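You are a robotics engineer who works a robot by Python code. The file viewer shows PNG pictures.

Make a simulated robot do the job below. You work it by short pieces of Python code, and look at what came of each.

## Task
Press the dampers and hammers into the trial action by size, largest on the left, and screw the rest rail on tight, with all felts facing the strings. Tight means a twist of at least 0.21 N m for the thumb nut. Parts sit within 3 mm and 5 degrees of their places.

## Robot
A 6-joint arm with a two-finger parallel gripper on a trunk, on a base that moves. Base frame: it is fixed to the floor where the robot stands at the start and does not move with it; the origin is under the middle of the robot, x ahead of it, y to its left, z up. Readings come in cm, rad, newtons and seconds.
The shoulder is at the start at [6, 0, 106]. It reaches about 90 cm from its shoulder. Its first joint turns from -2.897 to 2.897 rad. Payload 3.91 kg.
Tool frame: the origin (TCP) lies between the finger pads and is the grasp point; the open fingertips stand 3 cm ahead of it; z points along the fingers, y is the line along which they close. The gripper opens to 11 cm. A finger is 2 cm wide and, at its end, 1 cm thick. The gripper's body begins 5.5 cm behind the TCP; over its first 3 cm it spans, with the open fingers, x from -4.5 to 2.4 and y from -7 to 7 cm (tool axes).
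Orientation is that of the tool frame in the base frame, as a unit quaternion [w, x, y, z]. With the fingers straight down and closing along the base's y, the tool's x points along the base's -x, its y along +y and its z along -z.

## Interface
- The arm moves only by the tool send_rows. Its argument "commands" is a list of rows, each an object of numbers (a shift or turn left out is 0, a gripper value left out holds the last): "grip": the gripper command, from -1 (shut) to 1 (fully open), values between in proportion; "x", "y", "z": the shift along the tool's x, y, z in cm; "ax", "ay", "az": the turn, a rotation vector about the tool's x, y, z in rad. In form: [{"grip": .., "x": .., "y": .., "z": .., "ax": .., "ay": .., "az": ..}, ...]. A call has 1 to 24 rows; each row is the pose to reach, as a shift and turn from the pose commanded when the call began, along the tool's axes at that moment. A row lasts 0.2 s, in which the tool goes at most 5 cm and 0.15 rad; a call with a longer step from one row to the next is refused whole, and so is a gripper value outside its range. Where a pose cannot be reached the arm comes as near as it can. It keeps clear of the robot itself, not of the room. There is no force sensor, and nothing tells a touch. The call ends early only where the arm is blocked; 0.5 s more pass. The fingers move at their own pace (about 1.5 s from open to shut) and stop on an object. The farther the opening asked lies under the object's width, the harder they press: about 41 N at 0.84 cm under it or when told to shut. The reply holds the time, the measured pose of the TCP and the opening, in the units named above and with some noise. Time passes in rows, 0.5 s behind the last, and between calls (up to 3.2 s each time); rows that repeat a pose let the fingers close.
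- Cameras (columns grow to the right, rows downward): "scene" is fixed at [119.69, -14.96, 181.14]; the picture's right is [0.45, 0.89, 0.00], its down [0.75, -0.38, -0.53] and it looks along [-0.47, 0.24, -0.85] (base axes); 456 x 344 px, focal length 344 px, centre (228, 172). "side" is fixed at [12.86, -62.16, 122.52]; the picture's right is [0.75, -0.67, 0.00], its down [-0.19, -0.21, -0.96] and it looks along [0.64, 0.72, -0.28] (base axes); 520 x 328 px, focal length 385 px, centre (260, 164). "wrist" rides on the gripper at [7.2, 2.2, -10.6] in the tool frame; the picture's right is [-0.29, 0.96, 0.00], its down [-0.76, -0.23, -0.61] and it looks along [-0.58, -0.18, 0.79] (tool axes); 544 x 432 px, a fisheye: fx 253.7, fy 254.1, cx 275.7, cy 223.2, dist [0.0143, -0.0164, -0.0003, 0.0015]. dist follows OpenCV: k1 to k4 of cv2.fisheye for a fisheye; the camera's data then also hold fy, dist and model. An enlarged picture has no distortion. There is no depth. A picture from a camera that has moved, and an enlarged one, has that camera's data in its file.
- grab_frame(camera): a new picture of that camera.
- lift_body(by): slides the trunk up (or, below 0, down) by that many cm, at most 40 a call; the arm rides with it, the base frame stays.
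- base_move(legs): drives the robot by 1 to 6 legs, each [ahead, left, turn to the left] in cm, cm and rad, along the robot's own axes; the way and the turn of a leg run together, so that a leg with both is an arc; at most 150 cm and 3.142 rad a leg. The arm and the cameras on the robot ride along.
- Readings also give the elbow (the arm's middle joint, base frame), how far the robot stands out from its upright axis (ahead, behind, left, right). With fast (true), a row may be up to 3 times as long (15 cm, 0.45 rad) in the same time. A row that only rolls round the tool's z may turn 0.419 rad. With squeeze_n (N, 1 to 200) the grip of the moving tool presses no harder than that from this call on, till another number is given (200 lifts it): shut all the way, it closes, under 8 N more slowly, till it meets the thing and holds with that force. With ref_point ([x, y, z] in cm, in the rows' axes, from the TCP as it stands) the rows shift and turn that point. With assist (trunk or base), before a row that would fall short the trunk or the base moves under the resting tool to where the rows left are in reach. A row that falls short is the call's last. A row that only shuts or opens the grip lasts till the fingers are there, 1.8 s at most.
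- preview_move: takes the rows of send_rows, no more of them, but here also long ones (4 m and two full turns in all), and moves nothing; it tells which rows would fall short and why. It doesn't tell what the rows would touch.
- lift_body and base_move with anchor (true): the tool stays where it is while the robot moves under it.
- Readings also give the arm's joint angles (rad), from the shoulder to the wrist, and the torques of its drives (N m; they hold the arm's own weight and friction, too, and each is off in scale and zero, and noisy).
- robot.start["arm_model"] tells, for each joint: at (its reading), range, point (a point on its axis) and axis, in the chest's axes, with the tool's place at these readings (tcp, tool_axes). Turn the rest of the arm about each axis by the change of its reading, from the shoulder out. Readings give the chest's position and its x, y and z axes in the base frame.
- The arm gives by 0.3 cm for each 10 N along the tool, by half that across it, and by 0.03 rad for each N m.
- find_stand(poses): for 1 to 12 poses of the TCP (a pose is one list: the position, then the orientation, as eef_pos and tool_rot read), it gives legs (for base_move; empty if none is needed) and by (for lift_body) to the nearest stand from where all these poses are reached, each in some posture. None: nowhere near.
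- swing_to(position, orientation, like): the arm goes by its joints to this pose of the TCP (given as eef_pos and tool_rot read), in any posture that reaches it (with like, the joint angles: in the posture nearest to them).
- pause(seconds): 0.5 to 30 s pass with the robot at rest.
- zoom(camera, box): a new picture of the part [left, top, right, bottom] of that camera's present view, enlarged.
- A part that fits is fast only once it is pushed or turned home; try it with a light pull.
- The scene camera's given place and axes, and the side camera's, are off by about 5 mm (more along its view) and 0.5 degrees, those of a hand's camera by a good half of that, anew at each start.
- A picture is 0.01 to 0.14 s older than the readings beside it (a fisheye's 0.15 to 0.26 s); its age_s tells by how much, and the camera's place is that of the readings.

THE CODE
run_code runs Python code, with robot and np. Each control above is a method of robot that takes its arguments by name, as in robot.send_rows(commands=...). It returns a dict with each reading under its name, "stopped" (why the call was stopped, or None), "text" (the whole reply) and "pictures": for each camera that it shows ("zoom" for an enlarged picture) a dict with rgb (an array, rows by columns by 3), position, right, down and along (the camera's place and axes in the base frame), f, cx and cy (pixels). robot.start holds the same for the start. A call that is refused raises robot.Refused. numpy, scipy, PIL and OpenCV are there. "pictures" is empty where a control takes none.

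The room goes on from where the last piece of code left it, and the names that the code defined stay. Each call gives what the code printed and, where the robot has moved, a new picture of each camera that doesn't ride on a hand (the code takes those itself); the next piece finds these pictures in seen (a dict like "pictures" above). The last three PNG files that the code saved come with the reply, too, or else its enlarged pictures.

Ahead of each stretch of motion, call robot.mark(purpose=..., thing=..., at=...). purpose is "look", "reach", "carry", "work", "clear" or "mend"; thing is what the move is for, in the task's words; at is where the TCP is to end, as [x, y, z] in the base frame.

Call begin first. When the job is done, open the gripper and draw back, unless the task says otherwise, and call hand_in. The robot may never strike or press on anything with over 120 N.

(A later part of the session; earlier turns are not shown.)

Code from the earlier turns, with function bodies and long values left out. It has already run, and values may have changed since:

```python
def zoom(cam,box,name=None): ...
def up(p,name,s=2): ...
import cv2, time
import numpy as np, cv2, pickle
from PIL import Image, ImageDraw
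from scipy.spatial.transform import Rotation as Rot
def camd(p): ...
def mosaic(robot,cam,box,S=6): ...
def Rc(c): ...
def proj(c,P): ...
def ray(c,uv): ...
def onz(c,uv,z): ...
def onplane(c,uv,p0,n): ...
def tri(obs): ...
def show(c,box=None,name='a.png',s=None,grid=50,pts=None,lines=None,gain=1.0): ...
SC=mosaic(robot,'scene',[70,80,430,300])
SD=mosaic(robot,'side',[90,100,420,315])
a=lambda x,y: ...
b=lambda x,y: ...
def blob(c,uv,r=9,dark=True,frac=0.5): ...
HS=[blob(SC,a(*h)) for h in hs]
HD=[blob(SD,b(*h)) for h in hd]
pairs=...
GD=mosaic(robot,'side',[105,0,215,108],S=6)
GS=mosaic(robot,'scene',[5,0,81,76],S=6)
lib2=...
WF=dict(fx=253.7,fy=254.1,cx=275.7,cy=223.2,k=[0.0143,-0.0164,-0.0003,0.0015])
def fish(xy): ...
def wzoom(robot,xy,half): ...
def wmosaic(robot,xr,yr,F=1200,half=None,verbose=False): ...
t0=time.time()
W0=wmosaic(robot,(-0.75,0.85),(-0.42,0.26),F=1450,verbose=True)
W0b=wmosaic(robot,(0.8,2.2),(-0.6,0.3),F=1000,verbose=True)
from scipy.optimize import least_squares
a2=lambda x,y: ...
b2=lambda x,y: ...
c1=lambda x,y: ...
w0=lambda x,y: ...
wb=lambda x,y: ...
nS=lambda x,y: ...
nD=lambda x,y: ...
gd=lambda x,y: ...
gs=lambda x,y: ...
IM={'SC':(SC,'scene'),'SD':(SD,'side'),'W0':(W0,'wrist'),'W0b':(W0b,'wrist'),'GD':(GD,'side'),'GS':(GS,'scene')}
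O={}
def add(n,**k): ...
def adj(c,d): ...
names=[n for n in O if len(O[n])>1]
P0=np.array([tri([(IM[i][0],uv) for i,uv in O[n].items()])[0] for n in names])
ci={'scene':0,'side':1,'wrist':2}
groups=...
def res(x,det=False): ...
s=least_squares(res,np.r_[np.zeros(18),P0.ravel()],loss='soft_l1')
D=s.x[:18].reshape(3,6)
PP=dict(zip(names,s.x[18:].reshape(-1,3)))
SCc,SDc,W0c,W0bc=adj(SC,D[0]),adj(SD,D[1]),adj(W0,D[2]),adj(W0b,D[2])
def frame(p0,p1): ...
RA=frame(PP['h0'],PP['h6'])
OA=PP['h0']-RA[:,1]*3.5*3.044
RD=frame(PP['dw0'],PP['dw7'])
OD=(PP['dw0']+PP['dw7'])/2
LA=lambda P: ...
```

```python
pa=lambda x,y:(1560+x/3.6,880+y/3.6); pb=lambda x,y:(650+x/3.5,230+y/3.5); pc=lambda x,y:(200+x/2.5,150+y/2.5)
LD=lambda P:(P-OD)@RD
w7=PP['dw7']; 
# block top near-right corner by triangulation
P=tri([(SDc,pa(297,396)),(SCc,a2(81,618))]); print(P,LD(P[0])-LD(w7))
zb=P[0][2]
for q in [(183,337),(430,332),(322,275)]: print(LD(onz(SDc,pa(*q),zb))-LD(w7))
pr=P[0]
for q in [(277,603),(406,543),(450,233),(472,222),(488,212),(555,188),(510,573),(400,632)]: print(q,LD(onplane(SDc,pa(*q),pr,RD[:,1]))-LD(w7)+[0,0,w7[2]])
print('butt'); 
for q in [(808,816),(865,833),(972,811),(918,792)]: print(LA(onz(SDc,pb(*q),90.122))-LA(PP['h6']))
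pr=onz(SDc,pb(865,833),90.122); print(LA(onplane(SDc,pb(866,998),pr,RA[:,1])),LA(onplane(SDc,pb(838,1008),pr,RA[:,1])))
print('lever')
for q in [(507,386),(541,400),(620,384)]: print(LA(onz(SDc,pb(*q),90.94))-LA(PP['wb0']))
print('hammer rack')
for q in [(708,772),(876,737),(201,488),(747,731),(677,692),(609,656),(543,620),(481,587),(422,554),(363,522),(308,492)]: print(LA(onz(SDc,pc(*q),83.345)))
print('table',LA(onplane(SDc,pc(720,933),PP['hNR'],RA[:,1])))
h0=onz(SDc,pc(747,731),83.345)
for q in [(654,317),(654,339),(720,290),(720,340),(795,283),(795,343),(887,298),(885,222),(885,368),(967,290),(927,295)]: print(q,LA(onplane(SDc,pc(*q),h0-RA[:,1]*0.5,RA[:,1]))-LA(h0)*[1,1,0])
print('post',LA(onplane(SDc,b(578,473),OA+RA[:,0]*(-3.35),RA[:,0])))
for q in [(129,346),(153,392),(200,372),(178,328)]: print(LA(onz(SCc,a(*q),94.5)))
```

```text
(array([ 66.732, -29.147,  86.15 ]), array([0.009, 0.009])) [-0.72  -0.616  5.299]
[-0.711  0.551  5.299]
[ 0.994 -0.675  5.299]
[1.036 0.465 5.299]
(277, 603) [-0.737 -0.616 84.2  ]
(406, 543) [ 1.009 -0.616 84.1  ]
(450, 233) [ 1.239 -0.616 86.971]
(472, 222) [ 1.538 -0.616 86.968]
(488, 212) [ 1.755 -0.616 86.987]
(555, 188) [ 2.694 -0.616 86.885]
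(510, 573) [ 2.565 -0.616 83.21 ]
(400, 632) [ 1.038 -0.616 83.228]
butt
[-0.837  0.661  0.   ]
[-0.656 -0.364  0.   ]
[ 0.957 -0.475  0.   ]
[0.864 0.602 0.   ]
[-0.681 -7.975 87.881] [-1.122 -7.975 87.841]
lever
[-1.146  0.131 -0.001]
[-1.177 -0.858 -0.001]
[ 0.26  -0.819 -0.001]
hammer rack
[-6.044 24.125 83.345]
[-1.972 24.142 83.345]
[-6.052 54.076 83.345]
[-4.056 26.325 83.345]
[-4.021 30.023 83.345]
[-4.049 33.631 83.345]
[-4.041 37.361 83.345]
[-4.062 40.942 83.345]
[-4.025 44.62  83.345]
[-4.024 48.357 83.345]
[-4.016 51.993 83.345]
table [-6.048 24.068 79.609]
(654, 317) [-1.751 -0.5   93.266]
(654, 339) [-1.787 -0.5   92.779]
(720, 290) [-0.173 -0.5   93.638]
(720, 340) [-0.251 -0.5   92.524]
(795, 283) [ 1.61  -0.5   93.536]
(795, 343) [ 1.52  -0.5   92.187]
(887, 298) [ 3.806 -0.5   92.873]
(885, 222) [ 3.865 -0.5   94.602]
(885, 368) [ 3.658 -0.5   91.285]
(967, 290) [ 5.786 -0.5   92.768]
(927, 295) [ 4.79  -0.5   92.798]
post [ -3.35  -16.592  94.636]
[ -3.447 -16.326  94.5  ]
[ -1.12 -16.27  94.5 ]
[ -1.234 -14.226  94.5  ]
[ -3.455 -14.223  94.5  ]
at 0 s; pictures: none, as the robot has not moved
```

```python
lib3=r'''
from scipy import ndimage as ni
from scipy.optimize import least_squares
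def Rz(a): c,s=np.cos(a),np.sin(a); return np.array([[c,-s,0],[s,c,0],[0,0,1.]])
def Ry(a): c,s=np.cos(a),np.sin(a); return np.array([[c,0,s],[0,1,0],[-s,0,c]])
def Rx(a): c,s=np.cos(a),np.sin(a); return np.array([[1,0,0],[0,c,-s],[0,s,c]])
def RV(v): return Rot.from_rotvec(np.asarray(v,float)).as_matrix()
def q2R(q): return Rot.from_quat([q[1],q[2],q[3],q[0]]).as_matrix()
def R2q(R): q=Rot.from_matrix(R).as_quat(); return [float(q[3]),float(q[0]),float(q[1]),float(q[2])]
def prism(T,poly,y0,y1,tag,w=1.0,skip=()):
    """convex polygon in local x,z; extruded along y"""
    R,t=T; poly=np.asarray(poly,float); n=len(poly)
    V=np.empty((2*n,3)); V[:n,0]=V[n:,0]=poly[:,0]; V[:n,2]=V[n:,2]=poly[:,1]; V[:n,1]=y0; V[n:,1]=y1
    return dict(k='p',V=V@R.T+t,n=n,tag=tag,w=w,skip=skip)
def box(T,x0,x1,y0,y1,z0,z1,tag,w=1.0,skip=()):
    return prism(T,[(x0,z0),(x1,z0),(x1,z1),(x0,z1)],y0,y1,tag,w,skip)
def cyl(T,p0,p1,r,tag,w=1.0):
    R,t=T; return dict(k='c',a=R@np.asarray(p0,float)+t,b=R@np.asarray(p1,float)+t,r=r,tag=tag,w=w)
def circ(T,c,r,tag,w=1.0,n=16,ph=0.):
    R,t=T; a=np.arange(n)*2*np.pi/n+ph; rr=r/np.cos(np.pi/n)**0.5
    return dict(k='o',V=(np.c_[rr*np.cos(a),rr*np.sin(a),0*a]+c)@R.T+t,tag=tag,w=w)
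def segs3(T,S,tag,w=1.0):
    R,t=T; return dict(k='s',S=np.asarray(S,float)@R.T+t,tag=tag,w=w)
_EI={}
def eidx(n):
    if n not in _EI:
        i=np.arange(n); j=(i+1)%n; _EI[n]=np.r_[np.c_[i,j],np.c_[i+n,j+n],np.c_[i,i+n]]
    return _EI[n]
def cr(a,b): return np.array([a[1]*b[2]-a[2]*b[1],a[2]*b[0]-a[0]*b[2],a[0]*b[1]-a[1]*b[0]])
def segs(p,C):
    k=p['k']
    if k=='p': return p['V'][eidx(p['n'])]
    if k=='o': return np.stack([p['V'],np.roll(p['V'],-1,0)],1)
    if k=='s': return p['S']
    n=cr(p['b']-p['a'],C-p['a']); n=n/np.sqrt(n@n)*p['r']
    return np.array([[p['a']+n,p['b']+n],[p['a']-n,p['b']-n]])
def planes(p):
    if p['k']=='c':
        d=p['b']-p['a']; d=d/np.linalg.norm(d); u=np.cross(d,[0.3,0.9,0.1]); u/=np.linalg.norm(u); v=np.cross(d,u)
        a=np.arange(12)*np.pi/6; N=np.r_[np.outer(np.cos(a),u)+np.outer(np.sin(a),v),[d,-d]]
        return N,np.r_[N[:12]@p['a']+p['r']*0.95,d@p['b'],-d@p['a']]
    V=p['V'];n=p['n'];c=V.mean(0); y=V[n]-V[0]; y=y/np.linalg.norm(y)
    N=np.cross(np.roll(V[:n],-1,0)-V[:n],y); N/=np.linalg.norm(N,axis=1,keepdims=True)+1e-12
    N*=np.sign(((V[:n]-c)*N).sum(1))[:,None]
    return np.r_[N,[y,-y]],np.r_[(N*V[:n]).sum(1),y@V[n],-y@V[0]]
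def visible(prims,C,P,eps=0.015,own=None,margin=0.0):
    vis=np.ones(len(P),bool); Dv=P-C
    for ip,p in enumerate(prims):
        if p['k'] in 'os': continue
        N,d=planes(p); m=p.get('margin',0.0)
        den=Dv@N.T; num=(d-eps+m)-N@C
        with np.errstate(divide='ignore',invalid='ignore'): t=num/den
        t0=np.where(den<0,t,-np.inf).max(1); t1=np.where(den>0,t,np.inf).min(1)
        vis&=~((np.maximum(t0,0)<np.minimum(t1,1)))
    return vis
def allsegs(prims,C):
    L=[segs(p,C) for p in prims]
    return np.concatenate(L),np.concatenate([[i]*len(l) for i,l in enumerate(L)]).astype(int)
def samples(prims,c,step=6,tags=None,trim=3):
    C=c['position']; S,own=allsegs(prims,C); R=Rc(c); H,W=c['rgb'].shape[:2]
    zz=(S-C)@R[:,2]; U=proj(c,S); idx=[];tt=[]; first={}
    for i in range(len(S)):
        p=prims[own[i]]; first.setdefault(own[i],i)
        if p['w']<=0 or (i-first[own[i]]) in p.get('skip',()) or zz[i].min()<1: continue
        if tags is not None and not tags(p['tag']): continue
        if U[i,:,0].max()<0 or U[i,:,1].max()<0 or U[i,:,0].min()>W or U[i,:,1].min()>H: continue
        L=np.linalg.norm(U[i,1]-U[i,0])
        if p['k']=='o': ts=np.array([0.5])
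        else:
            if L<2*trim+1: continue
            n=int(min(max((L-2*trim)/step,1),60)); e=trim/L; ts=e+(np.arange(n)+0.5)/n*(1-2*e)
        idx+=[i]*len(ts); tt+=list(ts)
    idx=np.array(idx,int); tt=np.array(tt)[:,None]
    if len(idx)==0: return idx,np.zeros((0,2)),np.zeros((0,2)),idx
    P=S[idx,0]*(1-tt)+S[idx,1]*tt; uv=proj(c,P)
    ok=(uv[:,0]>6)&(uv[:,1]>6)&(uv[:,0]<W-6)&(uv[:,1]<H-6)
    idx,P,uv=idx[ok],P[ok],uv[ok]
    ok=visible(prims,C,P)
    if 'mask' in c: ok&=c['mask'][uv[:,1].astype(int),uv[:,0].astype(int)]
    idx,uv=idx[ok],uv[ok]; tg=U[idx,1]-U[idx,0]; tg/=np.linalg.norm(tg,axis=1,keepdims=True)
    return idx,uv,tg,own[idx]
def measure(c,uv,tg,rng=4,thr=3.0,sig=1.0,tl=2):
    if 'f32' not in c: c['f32']=c['rgb'].astype(np.float32)
    nr=np.c_[-tg[:,1],tg[:,0]]; s=np.arange(-rng-4,rng+4.01,0.5); pr=0
    offs=np.linspace(-tl,tl,5)
    for o in offs:
        X=uv[:,None,:]+nr[:,None,:]*s[None,:,None]+tg[:,None,:]*o-0.5
        pr=pr+cv2.remap(c['f32'],X[...,0].astype(np.float32),X[...,1].astype(np.float32),cv2.INTER_CUBIC,borderMode=cv2.BORDER_REPLICATE)
    g=np.linalg.norm(ni.gaussian_filter1d(pr/5,sig*2,axis=1,order=1),axis=2)*2
    pk=(g[:,1:-1]>=g[:,:-2])&(g[:,1:-1]>g[:,2:])&(np.abs(s[1:-1])<=rng)
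    sc=np.where(pk,np.minimum(g[:,1:-1],40)**0.7*np.exp(-s[1:-1]**2/(2*(rng*0.6)**2)),0); j=sc.argmax(1)+1; r=np.arange(len(uv))
    g0,g1,g2=g[r,j-1],g[r,j],g[r,j+1]; off=s[j]+0.25*(g0-g2)/np.minimum(g0-2*g1+g2,-1e-6)
    ok=(sc.max(1)>0)&(g1>thr)
    return uv+nr*off[:,None],ok,g1
def adj(c,d):
    o=dict(c); R=RV(d[3:6])@Rc(c); o['position']=c['position']+d[:3]; o['right'],o['down'],o['along']=R.T; return o
def linres(S,c,idx,m):
    U=proj(c,S[idx]); t=U[:,1]-U[:,0]; t/=np.linalg.norm(t,axis=1,keepdims=True); d=m-U[:,0]
    return d[:,1]*t[:,0]-d[:,0]*t[:,1]
def efit(views,P,free,rngs=(6,4,3,2),prior=None,step=6,verbose=True,extra=None,iters=3,thr=3.0,sg=0.5):
    """views: list of (camfn(P), modelfn(P), tagfilter). P dict; free: name->sigma (prior about the value in prior or P)"""
    P=dict(P); names=list(free); pm=np.array([(prior or {}).get(n,P[n]) for n in names]); ps=np.array([free[n] for n in names])
    def ev(Q,M):
        cache={}; out=[]
        for (cf,mf,tf),m in zip(views,M):
            if len(m[0])==0: continue
            if mf not in cache: cache[mf]=mf(Q)
            c=cf(Q); pr=cache[mf]
            key=(mf,'S')
            if key not in cache: cache[key]=[None if p['k']=='c' else segs(p,None) for p in pr]
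            S=np.concatenate([segs(p,c['position']) if s is None else s for p,s in zip(pr,cache[key])])
            out.append(linres(S,c,m[0],m[1]))
        return np.concatenate(out)
    for rng in rngs:
        M=[]
        for cf,mf,tf in views:
            c=cf(P); pr=mf(P); idx,uv,tg,own=samples(pr,c,step,tf)
            if len(idx)==0: M.append((idx,uv,np.zeros(0),own)); continue
            k=c.get('ks',1.0)
            m,ok,g=measure(c,uv,tg,rng*k,thr=thr/k,sig=k,tl=2*k)
            w=np.array([pr[o]['w'] for o in own])*np.clip(g*k/10,0.3,1)/k
            n=np.bincount(idx[ok],minlength=idx.max()+1)[idx]; w=w/np.sqrt(np.maximum(n/6,1))
            M.append((idx[ok],m[ok],w[ok],own[ok],k))
        w=np.concatenate([m[2] for m in M]); kk=np.concatenate([np.full(len(m[0]),m[4] if len(m)>4 else 1.) for m in M])
        x=np.array([P[n] for n in names]); r0=ev(P,M); J=np.empty((len(r0),len(names)))
        e0=extra(P) if extra else np.zeros(0); Je=np.empty((len(e0),len(names)))
        for i,n in enumerate(names):
            h=min(ps[i]*0.02,1e-3); Q=dict(P); Q[n]+=h; J[:,i]=(ev(Q,M)-r0)/h
            if extra: Je[:,i]=(extra(Q)-e0)/h
        dx=np.zeros(len(x)); cs=max(rng*0.25,0.5)
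        for it in range(8):
            r=r0+J@dx; ww=w/sg/np.sqrt(1+(r/kk/cs)**2)
            A=np.r_[J*ww[:,None],np.diag(1/ps),Je]; bb=-np.r_[r0*ww,(x-pm)/ps,e0]
            Hh=A.T@A; dx=np.linalg.solve(Hh,A.T@bb)
        for n,v in zip(names,x+dx): P[n]=float(v)
        r=ev(P,M)
        if verbose:
            k=0;s=''
            for m in M: n=len(m[0]); s+=' %d:%.2f'%(n,np.median(np.abs(r[k:k+n]))*1.48 if n else 0); k+=n
            print('rng',rng,s)
    sd=dict(zip(names,np.sqrt(np.diag(np.linalg.inv(Hh)))))
    return P,sd,M
def overlay(c,prims,box=None,name='a.png',s=None,tags=None,meas=None,grid=100,gain=1.0,step=2.5):
    im=show(c,box,None,s,grid,gain=gain); H,W=c['rgb'].shape[:2]
    if box is None: box=[0,0,W,H]
    l,t,r,b=[int(round(v)) for v in box]; s=im.width/(r-l); d=ImageDraw.Draw(im)
    pr=[dict(p,w=1.0) for p in prims]
    idx,uv,tg,own=samples(pr,c,step,tags,trim=0)
    for (u,v),o in zip(uv,own):
        x,y=(u-l)*s,(v-t)*s; d.rectangle([x-0.5,y-0.5,x+0.5,y+0.5],fill=(0,0,255) if prims[o]['w']>0 else (255,0,255))
    if meas is not None:
        for u,v in meas: d.point([(u-l)*s,(v-t)*s],fill=(255,0,0))
    if name: im.save(name)
    return im
'''
open('lib3.py','w').write(lib3); exec(lib3)
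model=r'''
def TA(P): return Rz(P['Ayaw']),np.array([P['Ax'],P['Ay'],P['zt']])
def TD(P): return Rz(P['Dyaw']),np.array([P['Dx'],P['Dy'],P['zt']])
def TH(P): return Rz(P['Hyaw']),np.array([P['Hx'],P['Hy'],P['zt']])
def mul(A,B): return A[0]@B[0],A[0]@B[1]+A[1]
def inv(A): return A[0].T,-A[0].T@A[1]
def app(T,p): return np.asarray(p,float)@T[0].T+T[1]
def slotv(P,i): return (3.5-i)*P['pitch']
def m_action(P):
    T=TA(P); o=[]
    o.append(box(T,P['b0'],P['b1'],-P['bv'],P['bv'],0,P['bh'],'base',skip=(0,4,8,9)))
    o.append(box(T,P['m0'],P['m1'],-P['mv'],P['mv'],P['bh'],P['mh'],'beam',w=0.5,skip=(0,4,8,9)))
    o.append(box(T,P['w0'],P['w1'],-P['wv'],P['wv'],P['bh'],P['wh'],'board',w=0.5,skip=(0,4,8,9)))
    o.append(box(T,P['w0']-0.7,P['w0'],-P['wv']+0.8,P['wv']-0.8,P['wh']-1.3,P['wh']-0.5,'bar',w=0))
    for s in(1,-1):
        v=s*P['sv']; h=P['ph']
        o.append(box(T,P['su']-h,P['su']+h,v-h,v+h,P['bh'],P['pz'],'post',w=0.6,skip=(0,4,8,9)))
        o.append(cyl(T,(P['su'],v,P['pz']+0.1),(P['su'],v,P['sz']-0.15),P['sr'],'stud',w=0.6))
    for i in range(8):
        v=slotv(P,i)
        o.append(box(T,P['u0'],P['u1'],v-P['uv'],v+P['uv'],P['uz0'],P['uz'],'butt%d'%i,skip=(0,4,8,9)))
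        o.append(box(T,P['k0'],P['k1'],v-P['uv'],v+P['uv'],P['mh'],P['uz0'],'knuck%d'%i,w=0))
        o.append(circ(T,(0,v,P['uz']),P['hr'],'hole%d'%i))
        o.append(box(T,P['l0'],P['l1'],v-P['lv'],v+P['lv'],P['bh'],P['lz'],'lever%d'%i,skip=(0,4,8,9)))
        o.append(cyl(T,(P['wu'],v,P['lz']+0.1),(P['wu'],v,P['wz']-0.15),P['wr'],'wire%d'%i))
    return o
def m_damper(P,T,i,w=1.0):
    """origin: on the bore's axis at the block's bottom"""
    L=P['dL%d'%i]/2; c=P['dh']/2; tg='d%d'%i
    return [box(T,P['d0'],P['d1'],-P['dv'],P['dv'],0,P['dh'],tg+'blk',w=w,skip=(1,5,9,10)),
            box(T,P['d1'],P['d2'],-P['dv2'],P['dv2'],c-L,c+L,tg+'wood',w=0.5*w,skip=(1,5,9,10)),
            box(T,P['d2'],P['d3'],-P['dv3'],P['dv3'],c-L-P['dl3'],c+L+P['dl3'],tg+'red',w=0.7*w),
            box(T,P['d3'],P['d4'],-P['dv4'],P['dv4'],c-L-P['dl4'],c+L+P['dl4'],tg+'felt',w=0.6*w,skip=(3,7,8,11))]
def Td_rack(P,i): return mul(TD(P),(Rz(P['dyaw%d'%i])@RV([P.get('drx%d'%i,0),P.get('dry%d'%i,0),0]),np.array([P.get('ddx%d'%i,0),(3.5-i)*P['dpitch']+P.get('ddy%d'%i,0),P['dz']])))
def m_drack(P,present=range(8)):
    T=TD(P); o=[box(T,P['r0'],P['r1'],-P['rv'],P['rv'],0,P['rh'],'drack',skip=(0,4,8,9))]
    for i in range(8):
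        v=(3.5-i)*P['dpitch']
        o.append(cyl(T,(0,v,P['rh']+0.1),(0,v,P['dz'] if i in present else P['dwz']-0.15),P['dwr'],'rwire%d'%i))
        if i in present: o+=m_damper(P,Td_rack(P,i),i)
    return o
def m_hammer(P,T,i,w=1.0,z0=None):
    """origin: on the shank's axis at the middle height of the head"""
    tg='h%d'%i; h=P['hh']; y=P['hw']; R=P['hR%d'%i]; tip=P['htip']; xs=P['hx%d'%i]
    a=np.linspace(-np.pi/2,np.pi/2,9)
    felt=[(xs,-h-0.1)]+[(tip-R+R*np.cos(t),R*np.sin(t)) for t in a]+[(xs,h+0.1)]
    return [prism(T,[(P['ht0'],-P['hth']),(P['ht1'],-h),(xs,-h),(xs,h),(P['ht1'],h),(P['ht0'],P['hth'])],-y,y,tg+'wood',w=w,skip=(2,8,14,15)),
            prism(T,felt,-P['hfw'],P['hfw'],tg+'felt',w=0.4*w,skip=(0,9,10,11,20,21)+tuple(range(22,33))),
            cyl(T,(0,0,-P['hL'] if z0 is None else z0),(0,0,-h),P['shr'],tg+'shank',w=w)]
def Th_rack(P,i):
    R=RV([P['hrx%d'%i],P['hry%d'%i],0]); d=P['hz']-P['qh']
    return mul(TH(P),(R@Rz(P['hyaw%d'%i]),np.array([0,(3.5-i)*P['hpitch'],P['qh']])+R[:,2]*d))
def m_hrack(P,present=range(8)):
    T=TH(P); o=[box(T,-P['qu'],P['qu'],-P['qv'],P['qv'],0,P['qh'],'hrack',skip=(0,4,8,9))]
    for i in range(8):
        if i in present: o+=m_hammer(P,Th_rack(P,i),i,z0=-(P['hz']-P['qh'])+0.15)
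        else: o.append(circ(T,(0,(3.5-i)*P['hpitch'],P['qh']),P['qr'],'qhole%d'%i))
    return o
def m_rail(P,T):
    """origin: middle of the top face, between the holes"""
    return [box(T,-P['lu'],P['lu'],-P['ll'],P['ll'],-P['lh'],0,'rail',skip=(0,4,8,9)),box(T,P['lu'],P['lf'],-P['lfl'],P['lfl'],P['lf0'],P['lf1'],'railfelt',w=0.4),
            circ(T,(0,P['lhv'],0),P['lr'],'railhole'),circ(T,(0,-P['lhv'],0),P['lr'],'railhole')]
def Tl(P): return Rz(P['Lyaw']),np.array([P['Lx'],P['Ly'],P['zt']+P['lh']])
'''
open('model.py','w').write(model); exec(model)
zt=79.62; ya=np.radians(-3.615)
OH=OA+RA@np.array([-4.04,39.15,0])
PM=dict(zt=zt,Ax=OA[0],Ay=OA[1],Ayaw=ya,Dx=OD[0],Dy=OD[1],Dyaw=ya,Hx=OH[0],Hy=OH[1],Hyaw=ya,pitch=3.044,
 b0=-4.47,b1=12.57,bv=18.13,bh=81.24-zt,m0=-1.1,m1=6.04,mv=14.17,mh=85.67-zt,w0=10.65,w1=11.6,wv=13.2,wh=104.3-zt,sv=15.3,su=-2.27,ph=1.1,pz=94.6-zt,sz=98.15-zt,sr=0.3,
 u0=-0.75,u1=0.9,uv=0.52,uz0=87.88-zt,uz=90.122-zt,k0=-1.15,k1=0.9,hr=0.3,l0=6.3,l1=7.7,lv=0.5,lz=90.94-zt,wu=7.09,wz=95.65-zt,wr=0.15,
 d0=-0.72,d1=1.02,dv=0.58,dh=2.0,d2=1.5,d3=1.72,d4=2.65,dv2=0.62,dv3=0.64,dv4=0.62,dl3=0.02,dl4=-0.03,dpitch=3.655,dz=84.15-zt,r0=-2.1,r1=3.9,rv=14.95,rh=80.85-zt,dwr=0.15,dwz=85.6-zt,
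 hh=0.56,hw=0.5,hfw=0.52,htip=5.8,ht0=-1.77,ht1=-0.2,hth=0.25,hL=11.5,shr=0.28,hz=93.05-zt,qh=83.345-zt,qu=2.02,qv=15.0,hpitch=3.665,qr=0.31,
 lu=1.07,ll=16.6,lh=81.08-zt,lf=1.7,lfl=12.3,lf0=-1.2,lf1=-0.25,lhv=15.3,lr=0.37,Lx=(PP['railL'][0]+PP['railR'][0])/2,Ly=(PP['railL'][1]+PP['railR'][1])/2,Lyaw=-np.arctan2(*(PP['railL']-PP['railR'])[:2]))
for i,L in enumerate([4.8,3.3,2.3,5.7,4.3,2.8,5.3,3.75]): PM['dL%d'%i]=L; PM['dyaw%d'%i]=0.
for i,(R,xs) in enumerate(zip([1.4,2.05,1.05,1.55,0.87,2.15,1.2,1.7],[2.1,1.1,2.7,1.8,3.0,0.9,2.4,1.55])): PM['hR%d'%i]=R; PM['hx%d'%i]=xs; PM['hyaw%d'%i]=PM['hrx%d'%i]=PM['hry%d'%i]=0.
def m_all(P): return m_action(P)+m_drack(P)+m_hrack(P)+m_rail(P,Tl(P))
pr=m_all(PM)
overlay(SDc,pr,[200,50,1200,850],'a.png');overlay(SDc,pr,[1000,600,1800,1250],'b.png');overlay(SCc,pr,[1200,70,2100,630],'c.png')
```

```text
at 0 s; pictures: a.png, b.png, c.png
```

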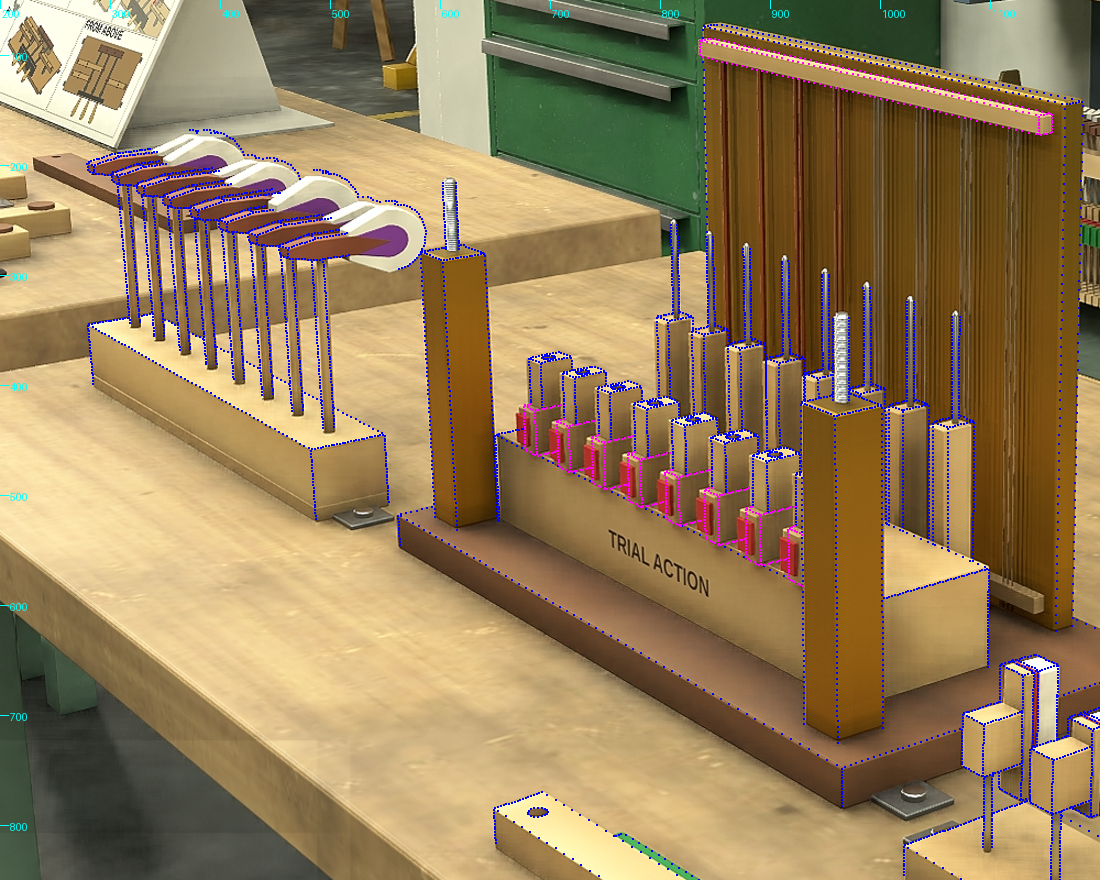

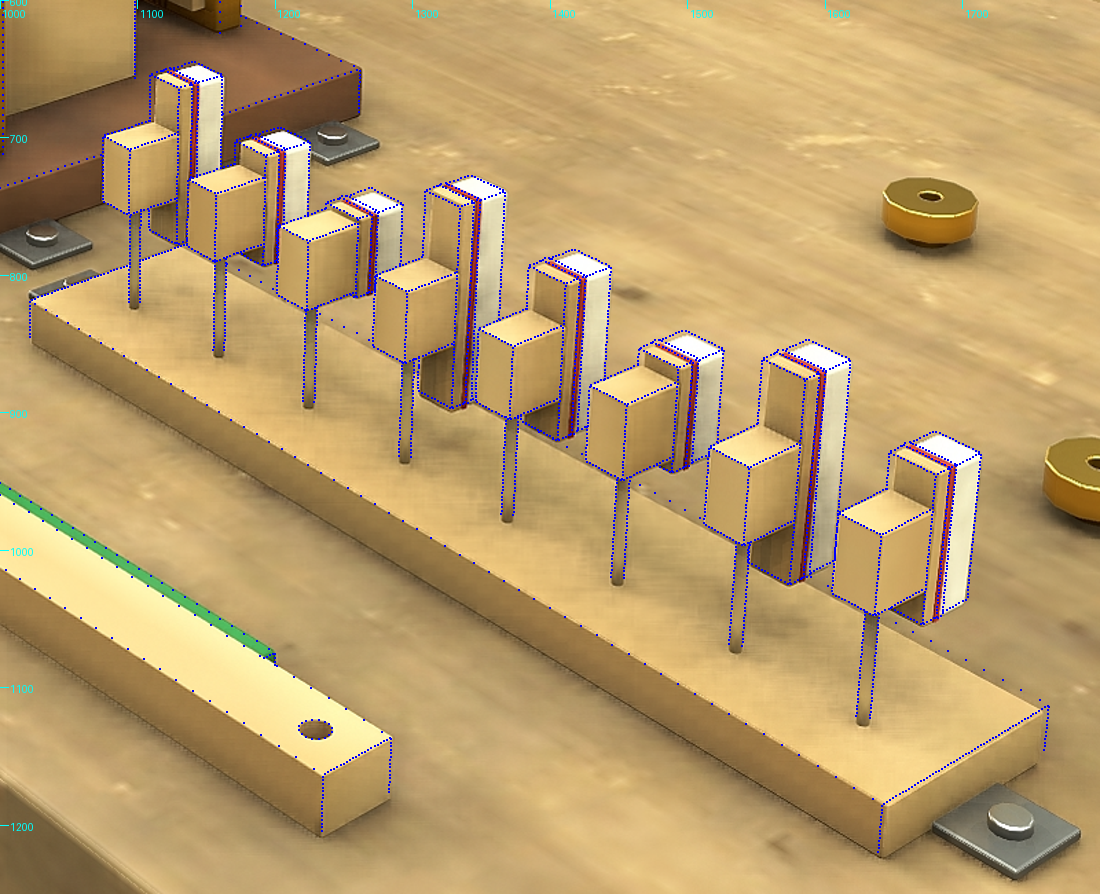

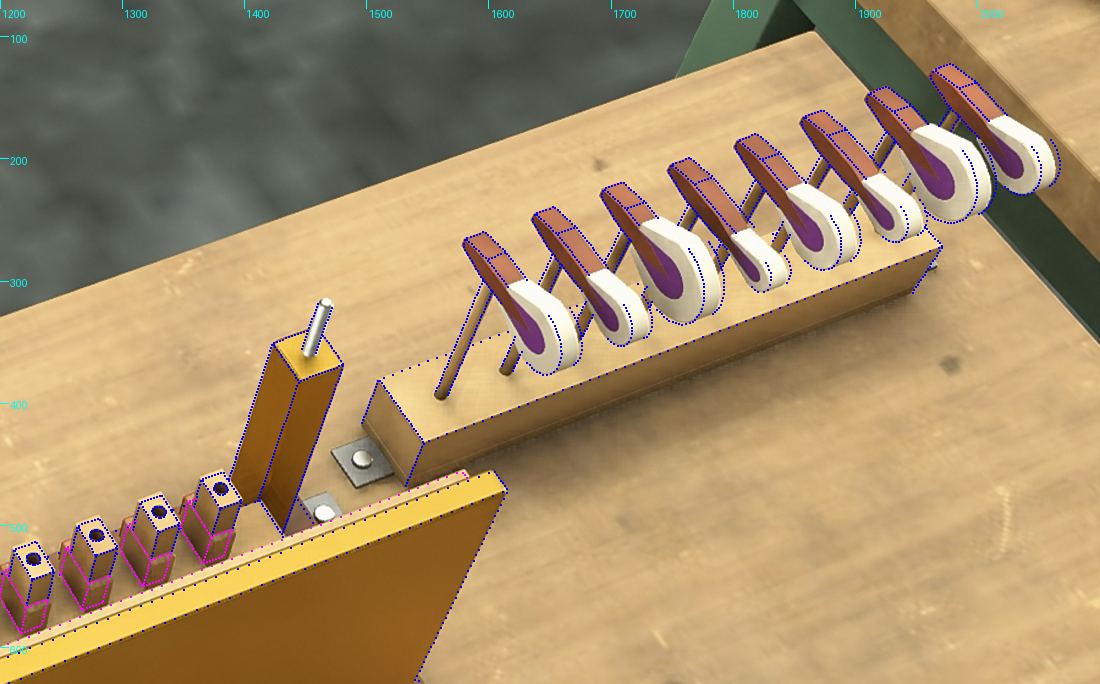

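```python
model2=r'''
CK=['x','y','z','a','b','c']
def camadj(c,P,kind,shot=None):
    d=np.array([P[kind+k] for k in CK])
    o=dict(c)
    if kind=='wr':
        R0=Rc(c); pos=c['position']+R0@d[:3]; R=R0@RV(d[3:])
        if shot is not None and shot+'x' in P:
            e=np.array([P[shot+k] for k in CK]); pos=pos+e[:3]; R=RV(e[3:])@R
    else: R=RV(d[3:])@Rc(c); pos=c['position']+d[:3]
    o['position']=pos; o['right'],o['down'],o['along']=R.T; return o
def m_grip(T,gap,w=0.,margin=0.12):
    o=[]
    for s in(1,-1):
        y0=s*gap/2
        o.append(box(T,-1,1,*sorted((y0,y0+s*1.0)),0.3,3,'fing',w=w))
        o.append(box(T,-1.05,1.05,*sorted((y0,y0+s*1.55)),-4.2,0.5,'fing',w=0))
        o.append(box(T,-1.3,1.3,*sorted((y0,y0+s*1.7)),-5.5,-4.1,'fing',w=0))
    o.append(box(T,-2.4,2.4,-7,7,-8.5,-5.5,'body',w=0)); o.append(box(T,-4.5,-2.4,-2,2,-10.5,-5.5,'body',w=0)); o.append(box(T,-2.6,2.6,-7,7,-12.5,-8.5,'body',w=0))
    o.append(cyl(T,(0,0,-12),(0,0,-26),4.3,'body',w=0))
    for p in o: p['margin']=margin
    return o
def prep(c):
    c['f32']=c['rgb'].astype(np.float32); c['mask']=ni.binary_erosion(c['rgb'].max(2)>0,iterations=8) if (c['rgb'].max(2)==0).mean()>0.01 else np.ones(c['rgb'].shape[:2],bool); return c
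'''
open('model2.py','w').write(model2); exec(model2)
for c in(SC,SD,W0,W0b): prep(c)
for k,v in zip(CK,D[0]): PM['sc'+k]=v
for k,v in zip(CK,D[1]): PM['sd'+k]=v
for k,v in zip(CK,np.r_[Rc(W0).T@D[2][:3],Rc(W0).T@D[2][3:]]): PM['wr'+k]=v
PM['r1']=3.6
T0=(q2R(robot.start['tool_rot']),np.array(robot.start['eef_pos']))
def m0(P): return m_all(P)+m_grip(T0,11.02)
V0=[(lambda P:camadj(SC,P,'sc'),m0,None),(lambda P:camadj(SD,P,'sd'),m0,None),(lambda P:camadj(W0,P,'wr'),m0,None),(lambda P:camadj(W0b,P,'wr'),m0,None)]
free={k:0.15 for k in PM}
for k in PM:
    if 'yaw' in k or k[:3] in('hrx','hry'): free[k]=0.03
for k in('k0','k1','uz0','dwz','hL','qr','wz','sz'): free.pop(k)
for k in('Ax','Ay','Dx','Dy','Hx','Hy','Lx','Ly','zt'): free[k]=1
prior={}
for kind,(sp,sr) in {'sc':(0.45,0.007),'sd':(0.45,0.007),'wr':(0.25,0.004)}.items():
    for j,k in enumerate(CK): free[kind+k]=sp if j<3 else sr; prior[kind+k]=0.
CAMFREE={k:free[k] for k in prior}; CAMPRIOR=dict(prior)
t0=time.time()
P1,sd,M=efit(V0,PM,free,rngs=(5,4,3,2,2),prior=prior)
print(time.time()-t0)
print('; '.join('%s %.3f±%.3f'%(k,P1[k],sd[k]) for k in free))
pr=m0(P1)
overlay(V0[1][0](P1),pr,[200,150,700,560],'a.png');overlay(V0[2][0](P1),pr,[950,150,2320,850],'b.png');overlay(V0[0][0](P1),pr,[1450,70,2100,530],'c.png')
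```

```text
rng 5  2333:0.40 3798:0.56 318:0.22 792:0.56
rng 4  2355:0.32 3804:0.46 296:0.18 849:0.38
rng 3  2316:0.28 3716:0.39 315:0.19 849:0.36
rng 2  2287:0.27 3646:0.34 319:0.18 849:0.30
rng 2  2250:0.26 3577:0.32 326:0.18 848:0.30
12.468853950500488
zt 79.552±0.225; Ax 74.789±0.222; Ay 22.783±0.217; Ayaw -0.064±0.002; Dx 68.304±0.192; Dy -15.915±0.192; Dyaw -0.063±0.002; Hx 73.242±0.280; Hy 62.025±0.263; Hyaw -0.063±0.002; pitch 3.042±0.006; b0 -4.523±0.014; b1 12.603±0.029; bv 18.221±0.039; bh 1.608±0.048; m0 -1.122±0.018; m1 6.073±0.021; mv 14.187±0.032; mh 6.127±0.047; w0 10.690±0.028; w1 11.619±0.029; wv 13.184±0.032; wh 24.786±0.058; sv 15.323±0.033; su -2.226±0.008; ph 1.101±0.005; pz 14.939±0.048; sr 0.297±0.006; u0 -0.887±0.005; u1 0.897±0.006; uv 0.579±0.003; uz 10.495±0.045; hr 0.295±0.002; l0 6.103±0.014; l1 7.577±0.018; lv 0.488±0.005; lz 11.196±0.046; wu 7.052±0.016; wr 0.133±0.003; d0 -0.667±0.005; d1 1.174±0.009; dv 0.600±0.002; dh 1.970±0.006; d2 1.563±0.009; d3 1.807±0.009; d4 2.686±0.011; dv2 0.568±0.007; dv3 0.526±0.006; dv4 0.553±0.006; dl3 -0.010±0.009; dl4 -0.018±0.010; dpitch 3.648±0.008; dz 4.576±0.046; r0 -2.026±0.009; r1 3.624±0.013; rv 14.978±0.032; rh 1.262±0.048; dwr 0.142±0.002; hh 0.493±0.003; hw 0.536±0.003; hfw 0.505±0.017; htip 5.516±0.020; ht0 -2.038±0.009; ht1 -0.587±0.030; hth 0.239±0.004; shr 0.270±0.002; hz 13.355±0.047; qh 3.701±0.047; qu 2.032±0.006; qv 15.006±0.033; hpitch 3.658±0.008; lu 1.103±0.005; ll 16.608±0.035; lh 1.480±0.049; lf 1.703±0.020; lfl 12.332±0.040; lf0 -1.354±0.065; lf1 -0.193±0.024; lhv 15.304±0.033; lr 0.366±0.003; Lx 58.276±0.191; Ly -5.575±0.189; Lyaw -0.023±0.002; dL0 4.722±0.028; dyaw0 -0.016±0.005; dL1 3.185±0.026; dyaw1 -0.009±0.005; dL2 2.141±0.025; dyaw2 -0.003±0.005; dL3 5.753±0.026; dyaw3 0.005±0.004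; dL4 4.214±0.023; dyaw4 -0.016±0.004; dL5 2.667±0.022; dyaw5 -0.004±0.004; dL6 5.254±0.023; dyaw6 -0.022±0.003; dL7 3.706±0.022; dyaw7 -0.015±0.004; hR0 1.279±0.062; hx0 2.100±0.150; hyaw0 0.002±0.006; hrx0 0.005±0.002; hry0 0.022±0.002; hR1 1.834±0.060; hx1 1.100±0.150; hyaw1 -0.000±0.007; hrx1 0.004±0.002; hry1 0.023±0.001; hR2 1.050±0.150; hx2 2.700±0.150; hyaw2 -0.001±0.006; hrx2 0.004±0.001; hry2 0.022±0.001; hR3 1.431±0.054; hx3 1.800±0.150; hyaw3 0.002±0.005; hrx3 0.003±0.001; hry3 0.023±0.001; hR4 0.870±0.150; hx4 3.000±0.150; hyaw4 -0.005±0.006; hrx4 0.003±0.001; hry4 0.023±0.001; hR5 1.987±0.068; hx5 0.900±0.150; hyaw5 -0.001±0.005; hrx5 0.003±0.001; hry5 0.023±0.001; hR6 1.102±0.048; hx6 2.400±0.150; hyaw6 0.004±0.004; hrx6 0.001±0.001; hry6 0.022±0.001; hR7 1.565±0.034; hx7 1.550±0.150; hyaw7 0.002±0.004; hrx7 -0.000±0.001; hry7 0.023±0.001; scx -0.038±0.246; scy 0.470±0.260; scz -0.248±0.218; sca -0.006±0.000; scb -0.006±0.001; scc 0.002±0.002; sdx -0.482±0.223; sdy -0.419±0.220; sdz 0.310±0.198; sda 0.000±0.000; sdb -0.000±0.001; sdc 0.005±0.002; wrx 0.046±0.189; wry 0.097±0.191; wrz 0.093±0.190; wra 0.004±0.001; wrb 0.002±0.002; wrc 0.007±0.002
at 0 s; pictures: a.png, b.png, c.png
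```

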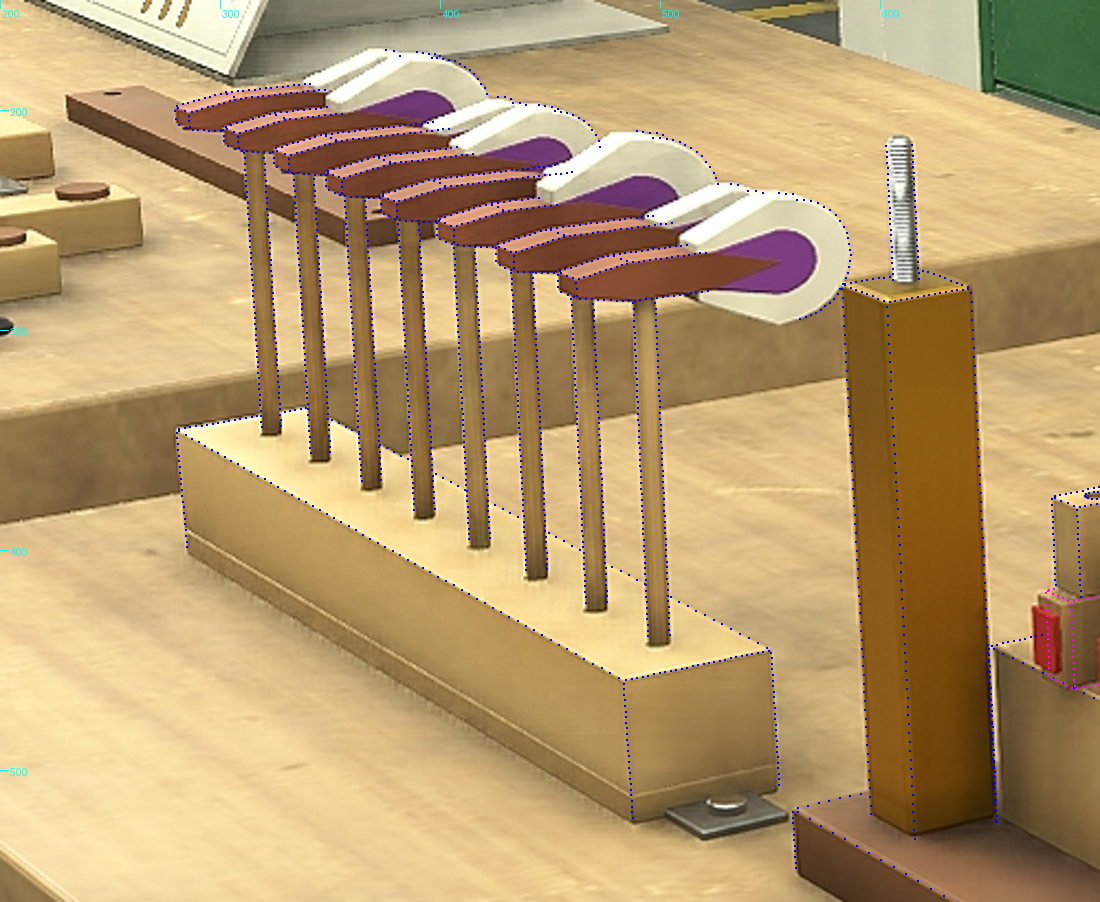

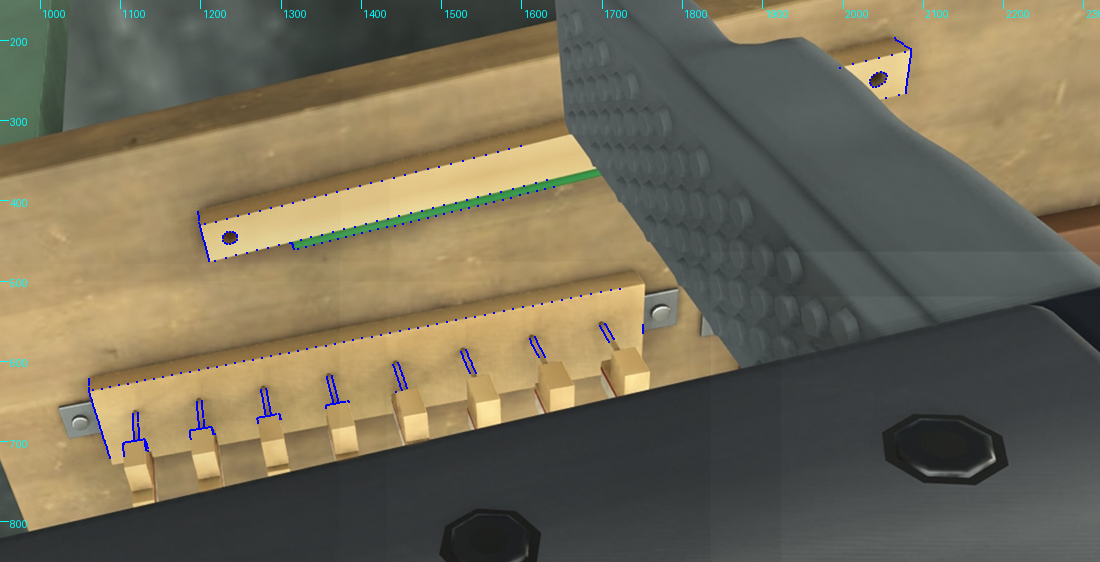

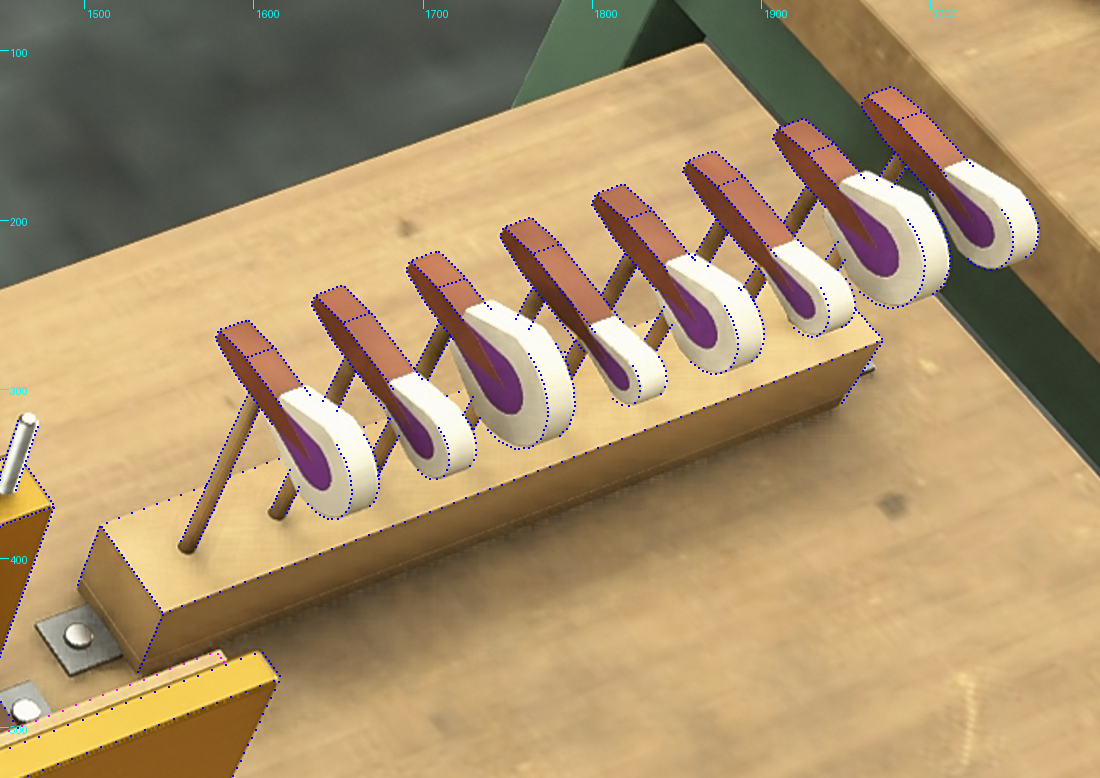

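```python
kin=r'''
AM=robot.start['arm_model']
def fk(q):
    R=np.eye(3); t=np.zeros(3); fr=[]
    for i in range(7):
        ax=np.array(AM['axis'][i],float); pt=np.array(AM['point'][i],float)
        fr.append((R@ax,R@pt+t))
        if np.linalg.norm(ax)<0.5: continue
        Ri=RV(ax/np.linalg.norm(ax)*(q[i]-AM['at'][i])); t=t+R@(pt-Ri@pt); R=R@Ri
    Rt=np.array(AM['tool_axes'],float).T; u,_,vt=np.linalg.svd(Rt)
    return R@(u@vt),R@np.array(AM['tcp'])+t,fr
def jac(q):
    R,p,fr=fk(q); return np.array([np.r_[np.cross(a,p-o),a] for a,o in fr]).T
def ik(R,p,q0=None):
    if q0 is None:
        h=np.arctan2(p[1],p[0]-6); q0=np.array([-h,0.5,0,1.2,0,1.0,h])
    q=np.array(q0,float)
    for it in range(80):
        Rq,pq,_=fk(q); e=np.r_[p-pq,Rot.from_matrix(R@Rq.T).as_rotvec()*20]; J=jac(q)*np.array([1,1,1,20,20,20])[:,None]
        if np.linalg.norm(e)<1e-3: break
        dq=J.T@np.linalg.solve(J@J.T+0.5*np.eye(6),e); q+=dq*min(1,0.3/np.abs(dq).max())
    return q,np.linalg.norm(e)
RDOWN=np.diag([-1.,1,-1])
def toolR(yaw,tilt): return Rz(yaw)@Ry(-tilt)@RDOWN
'''
open('kin.py','w').write(kin); exec(kin)
print(toolR(0,np.radians(30)))
P=P1
def tcp_for(G,R,g=2.0): return G-R[:,2]*g
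def poses(tiltd=30,tilth=20):
    L={}
    R=toolR(P['Ayaw'],np.radians(tiltd))
    for i in(0,3,7):
        L['dr%d'%i]=(R,tcp_for(app(Td_rack(P,i),(0.2,0,1.1)),R)); L['da%d'%i]=(R,tcp_for(app(TA(P),(7.25,slotv(P,i),19.5)),R))
    R=toolR(P['Ayaw'],np.radians(tilth))
    for i in(0,7):
        L['hr%d'%i]=(R,tcp_for(app(Th_rack(P,i),(0,0,4)),R)); L['ha%d'%i]=(R,tcp_for(app(TA(P),(0,slotv(P,i),24)),R))
    R=toolR(P['Ayaw'],0)
    L['rail']=(R,np.array([58.3,-5.5,82.7])); L['rail2']=(R,app(TA(P),(-2.2,0,22)))
    L['n0']=(R,np.array([92.4,-14,83])); L['n1']=(R,np.array([81.8,-26,83])); L['sL']=(R,np.array([73.4,38.2,102])); L['sR']=(R,np.array([71.5,7.7,102]))
    return L
L=poses()
for st in [(14,8,106),(14,8,92),(18,22,92),(18,40,96),(24,2,96)]:
    print(st)
    for k,(R,p) in L.items():
        q,e=ik(R,p-np.array(st)); print('   ',k,q.round(2),'' if e<0.01 else 'X %.1f'%e)
for q in [(0,202),(378,64)]: pass
print('table edge',onz(camadj(SC,P,'sc'),a2(0,375),P['zt']),onz(camadj(SC,P,'sc'),c1(728,43),P['zt']))
```

```text
[[-0.866  0.     0.5  ]
 [ 0.     1.     0.   ]
 [-0.5    0.    -0.866]]
(14, 8, 106)
    dr0 [ 0.27  0.77  0.    1.78  0.91  0.13 -1.08] 
    da0 [-0.46  0.89  0.    0.98 -0.34  0.84  0.7 ] 
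    dr3 [ 0.52  0.82  0.    1.65  0.88  0.29 -1.26] 
    da3 [-0.31  0.78  0.    1.17 -0.29  0.71  0.55] 
    dr7 [ 0.78  0.96  0.    1.34  0.69  0.54 -1.26] 
    da7 [-0.09  0.7   0.    1.31 -0.13  0.61  0.24] 
    hr0 [-0.96  1.43  0.   -0.   -0.26  1.47  1.01] X 11.5
    ha0 [-0.5   0.74  0.    1.05 -0.21  1.06  0.64] 
    hr7 [-0.75  1.01  0.    0.77 -0.28  1.13  0.9 ] 
    ha7 [-0.1   0.54  0.    1.38 -0.07  0.88  0.2 ] 
    rail [ 0.34  0.82  0.    1.74 -0.    0.58 -0.27] 
    rail2 [-0.28  0.77  0.    1.08  0.    1.29  0.34] 
    n0 [ 0.29  1.83  0.   -0.46 -0.    1.66 -0.23] X 4.1
    n1 [ 0.5   1.72  0.   -0.25 -0.    1.66 -0.44] X 0.3
    sL [-0.51  0.97  0.    0.71  0.    1.46  0.58] 
    sR [ 0.01  0.68  0.    1.21 -0.    1.24  0.06] 
(14, 8, 92)
    dr0 [ 0.27  0.46  0.    1.71  0.22  0.47 -0.38] 
    da0 [-0.46  0.79  0.    0.72 -0.28  1.18  0.57] 
    dr3 [ 0.52  0.54  0.    1.58  0.41  0.58 -0.75] 
    da3 [-0.31  0.66  0.    0.94 -0.21  1.06  0.44] 
    dr7 [ 0.78  0.72  0.    1.27  0.48  0.79 -0.99] 
    da7 [-0.09  0.57  0.    1.08 -0.09  0.97  0.18] 
    hr0 [-0.96  1.26  0.   -0.   -0.25  1.62  0.97] X 14.4
    ha0 [-0.5   0.69  0.    0.72 -0.18  1.44  0.56] 
    hr7 [-0.75  0.95  0.    0.47 -0.25  1.49  0.8 ] 
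    ha7 [-0.1   0.45  0.    1.08 -0.06  1.27  0.17] 
    rail [ 0.34  0.51  0.    1.69 -0.    0.95 -0.27] 
    rail2 [-0.28  0.69  0.    0.78  0.    1.66  0.34] 
    n0 [ 0.29  1.42  0.    0.01 -0.    1.69 -0.23] X 5.9
    n1 [ 0.5   1.39  0.    0.04 -0.    1.71 -0.44] X 1.2
    sL [-0.51  0.98  0.    0.27  0.    1.89  0.58] 
    sR [ 0.01  0.59  0.    0.93 -0.    1.62  0.06] 
(18, 22, 92)
    dr0 [ 0.62  0.51  0.    1.62  0.48  0.61 -0.9 ] 
    da0 [-0.24  0.53  0.    1.14 -0.18  0.97  0.37] 
    dr3 [ 0.81  0.66  0.    1.38  0.51  0.77 -1.06] 
    da3 [-0.05  0.48  0.    1.22 -0.07  0.93  0.15] 
    dr7 [ 0.99  0.94  0.    0.87  0.48  1.05 -1.12] 
    da7 [ 0.2   0.48  0.    1.21  0.09  0.93 -0.18] 
    hr0 [-0.89  1.21  0.   -0.   -0.28  1.71  0.89] X 2.7
    ha0 [-0.27  0.41  0.    1.13 -0.12  1.27  0.34] 
    hr7 [-0.59  0.55  0.    1.13 -0.23  1.19  0.71] 
    ha7 [ 0.22  0.35  0.    1.2   0.06  1.24 -0.16] 
    rail [ 0.68  0.58  0.    1.57 -0.    0.99 -0.61] 
    rail2 [-0.02  0.51  0.    1.07 -0.    1.56  0.08] 
    n0 [ 0.48  1.42  0.   -0.   -0.    1.68 -0.42] X 7.3
    n1 [ 0.69  1.41  0.    0.01 -0.    1.69 -0.63] X 5.4
    sL [-0.32  0.61  0.    0.91  0.    1.63  0.38] 
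    sR [ 0.29  0.53  0.    1.02 -0.    1.59 -0.23] 
(18, 40, 96)
    dr0 [ 0.89  0.86  0.    1.17  0.53  0.82 -1.14] 
    da0 [ 0.13  0.53  0.    1.26  0.05  0.82 -0.09] 
    dr3 [ 1.01  1.09  0.    0.71  0.48  1.07 -1.13] 
    da3 [ 0.32  0.57  0.    1.21  0.17  0.86 -0.33] 
    dr7 [ 1.12  1.44  0.    0.03  0.43  1.38 -1.07] X 5.1
    da7 [ 0.54  0.69  0.    1.01  0.28  0.98 -0.58] 
    hr0 [-0.69  0.74  0.    0.95 -0.25  1.21  0.81] 
    ha0 [ 0.14  0.39  0.    1.27  0.03  1.13 -0.08] 
    hr7 [-0.23  0.39  0.    1.48 -0.12  0.94  0.35] 
    ha7 [ 0.57  0.57  0.    1.03  0.18  1.25 -0.54] 
    rail [ 0.92  0.94  0.    1.06 -0.    1.14 -0.86] 
    rail2 [ 0.34  0.61  0.    1.04 -0.    1.49 -0.27] 
    n0 [ 0.67  1.48  0.   -0.   -0.    1.58 -0.6 ] X 15.8
    n1 [ 0.85  1.48  0.   -0.   -0.    1.57 -0.79] X 16.3
    sL [ 0.04  0.54  0.    1.12 -0.    1.47  0.03] 
    sR [ 0.6   0.79  0.    0.73 -0.    1.62 -0.53] 
(24, 2, 96)
    dr0 [ 0.16  0.31  0.    2.1   0.22  0.22 -0.29] 
    da0 [-0.65  0.65  0.    1.09 -0.39  1.03  0.85] 
    dr3 [ 0.51  0.37  0.    2.01  0.67  0.36 -1.03] 
    da3 [-0.5   0.5   0.    1.31 -0.35  0.91  0.72] 
    dr7 [ 0.85  0.54  0.    1.73  0.68  0.59 -1.31] 
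    da7 [-0.25  0.36  0.    1.5  -0.22  0.79  0.43] 
    hr0 [-1.11  1.31  0.    0.   -0.27  1.62  1.12] X 13.5
    ha0 [-0.7   0.54  0.    1.07 -0.25  1.29  0.8 ] 
    hr7 [-0.94  0.86  0.    0.73 -0.3   1.36  1.04] 
    ha7 [-0.28  0.22  0.    1.48 -0.13  1.11  0.39] 
    rail [ 0.26  0.37  0.    2.09 -0.    0.69 -0.19] 
    rail2 [-0.46  0.49  0.    1.21  0.    1.44  0.52] 
    n0 [ 0.25  1.16  0.    0.62 -0.    1.36 -0.19] 
    n1 [ 0.5   0.99  0.    0.96 -0.    1.2  -0.43] 
    sL [-0.69  0.76  0.    0.78  0.    1.6   0.76] 
    sR [-0.14  0.34  0.    1.41 -0.    1.4   0.2 ] 
table edge [ 52.354 -30.157  79.552] [59.677 84.391 79.552]
at 0 s; pictures: none, as the robot has not moved
```

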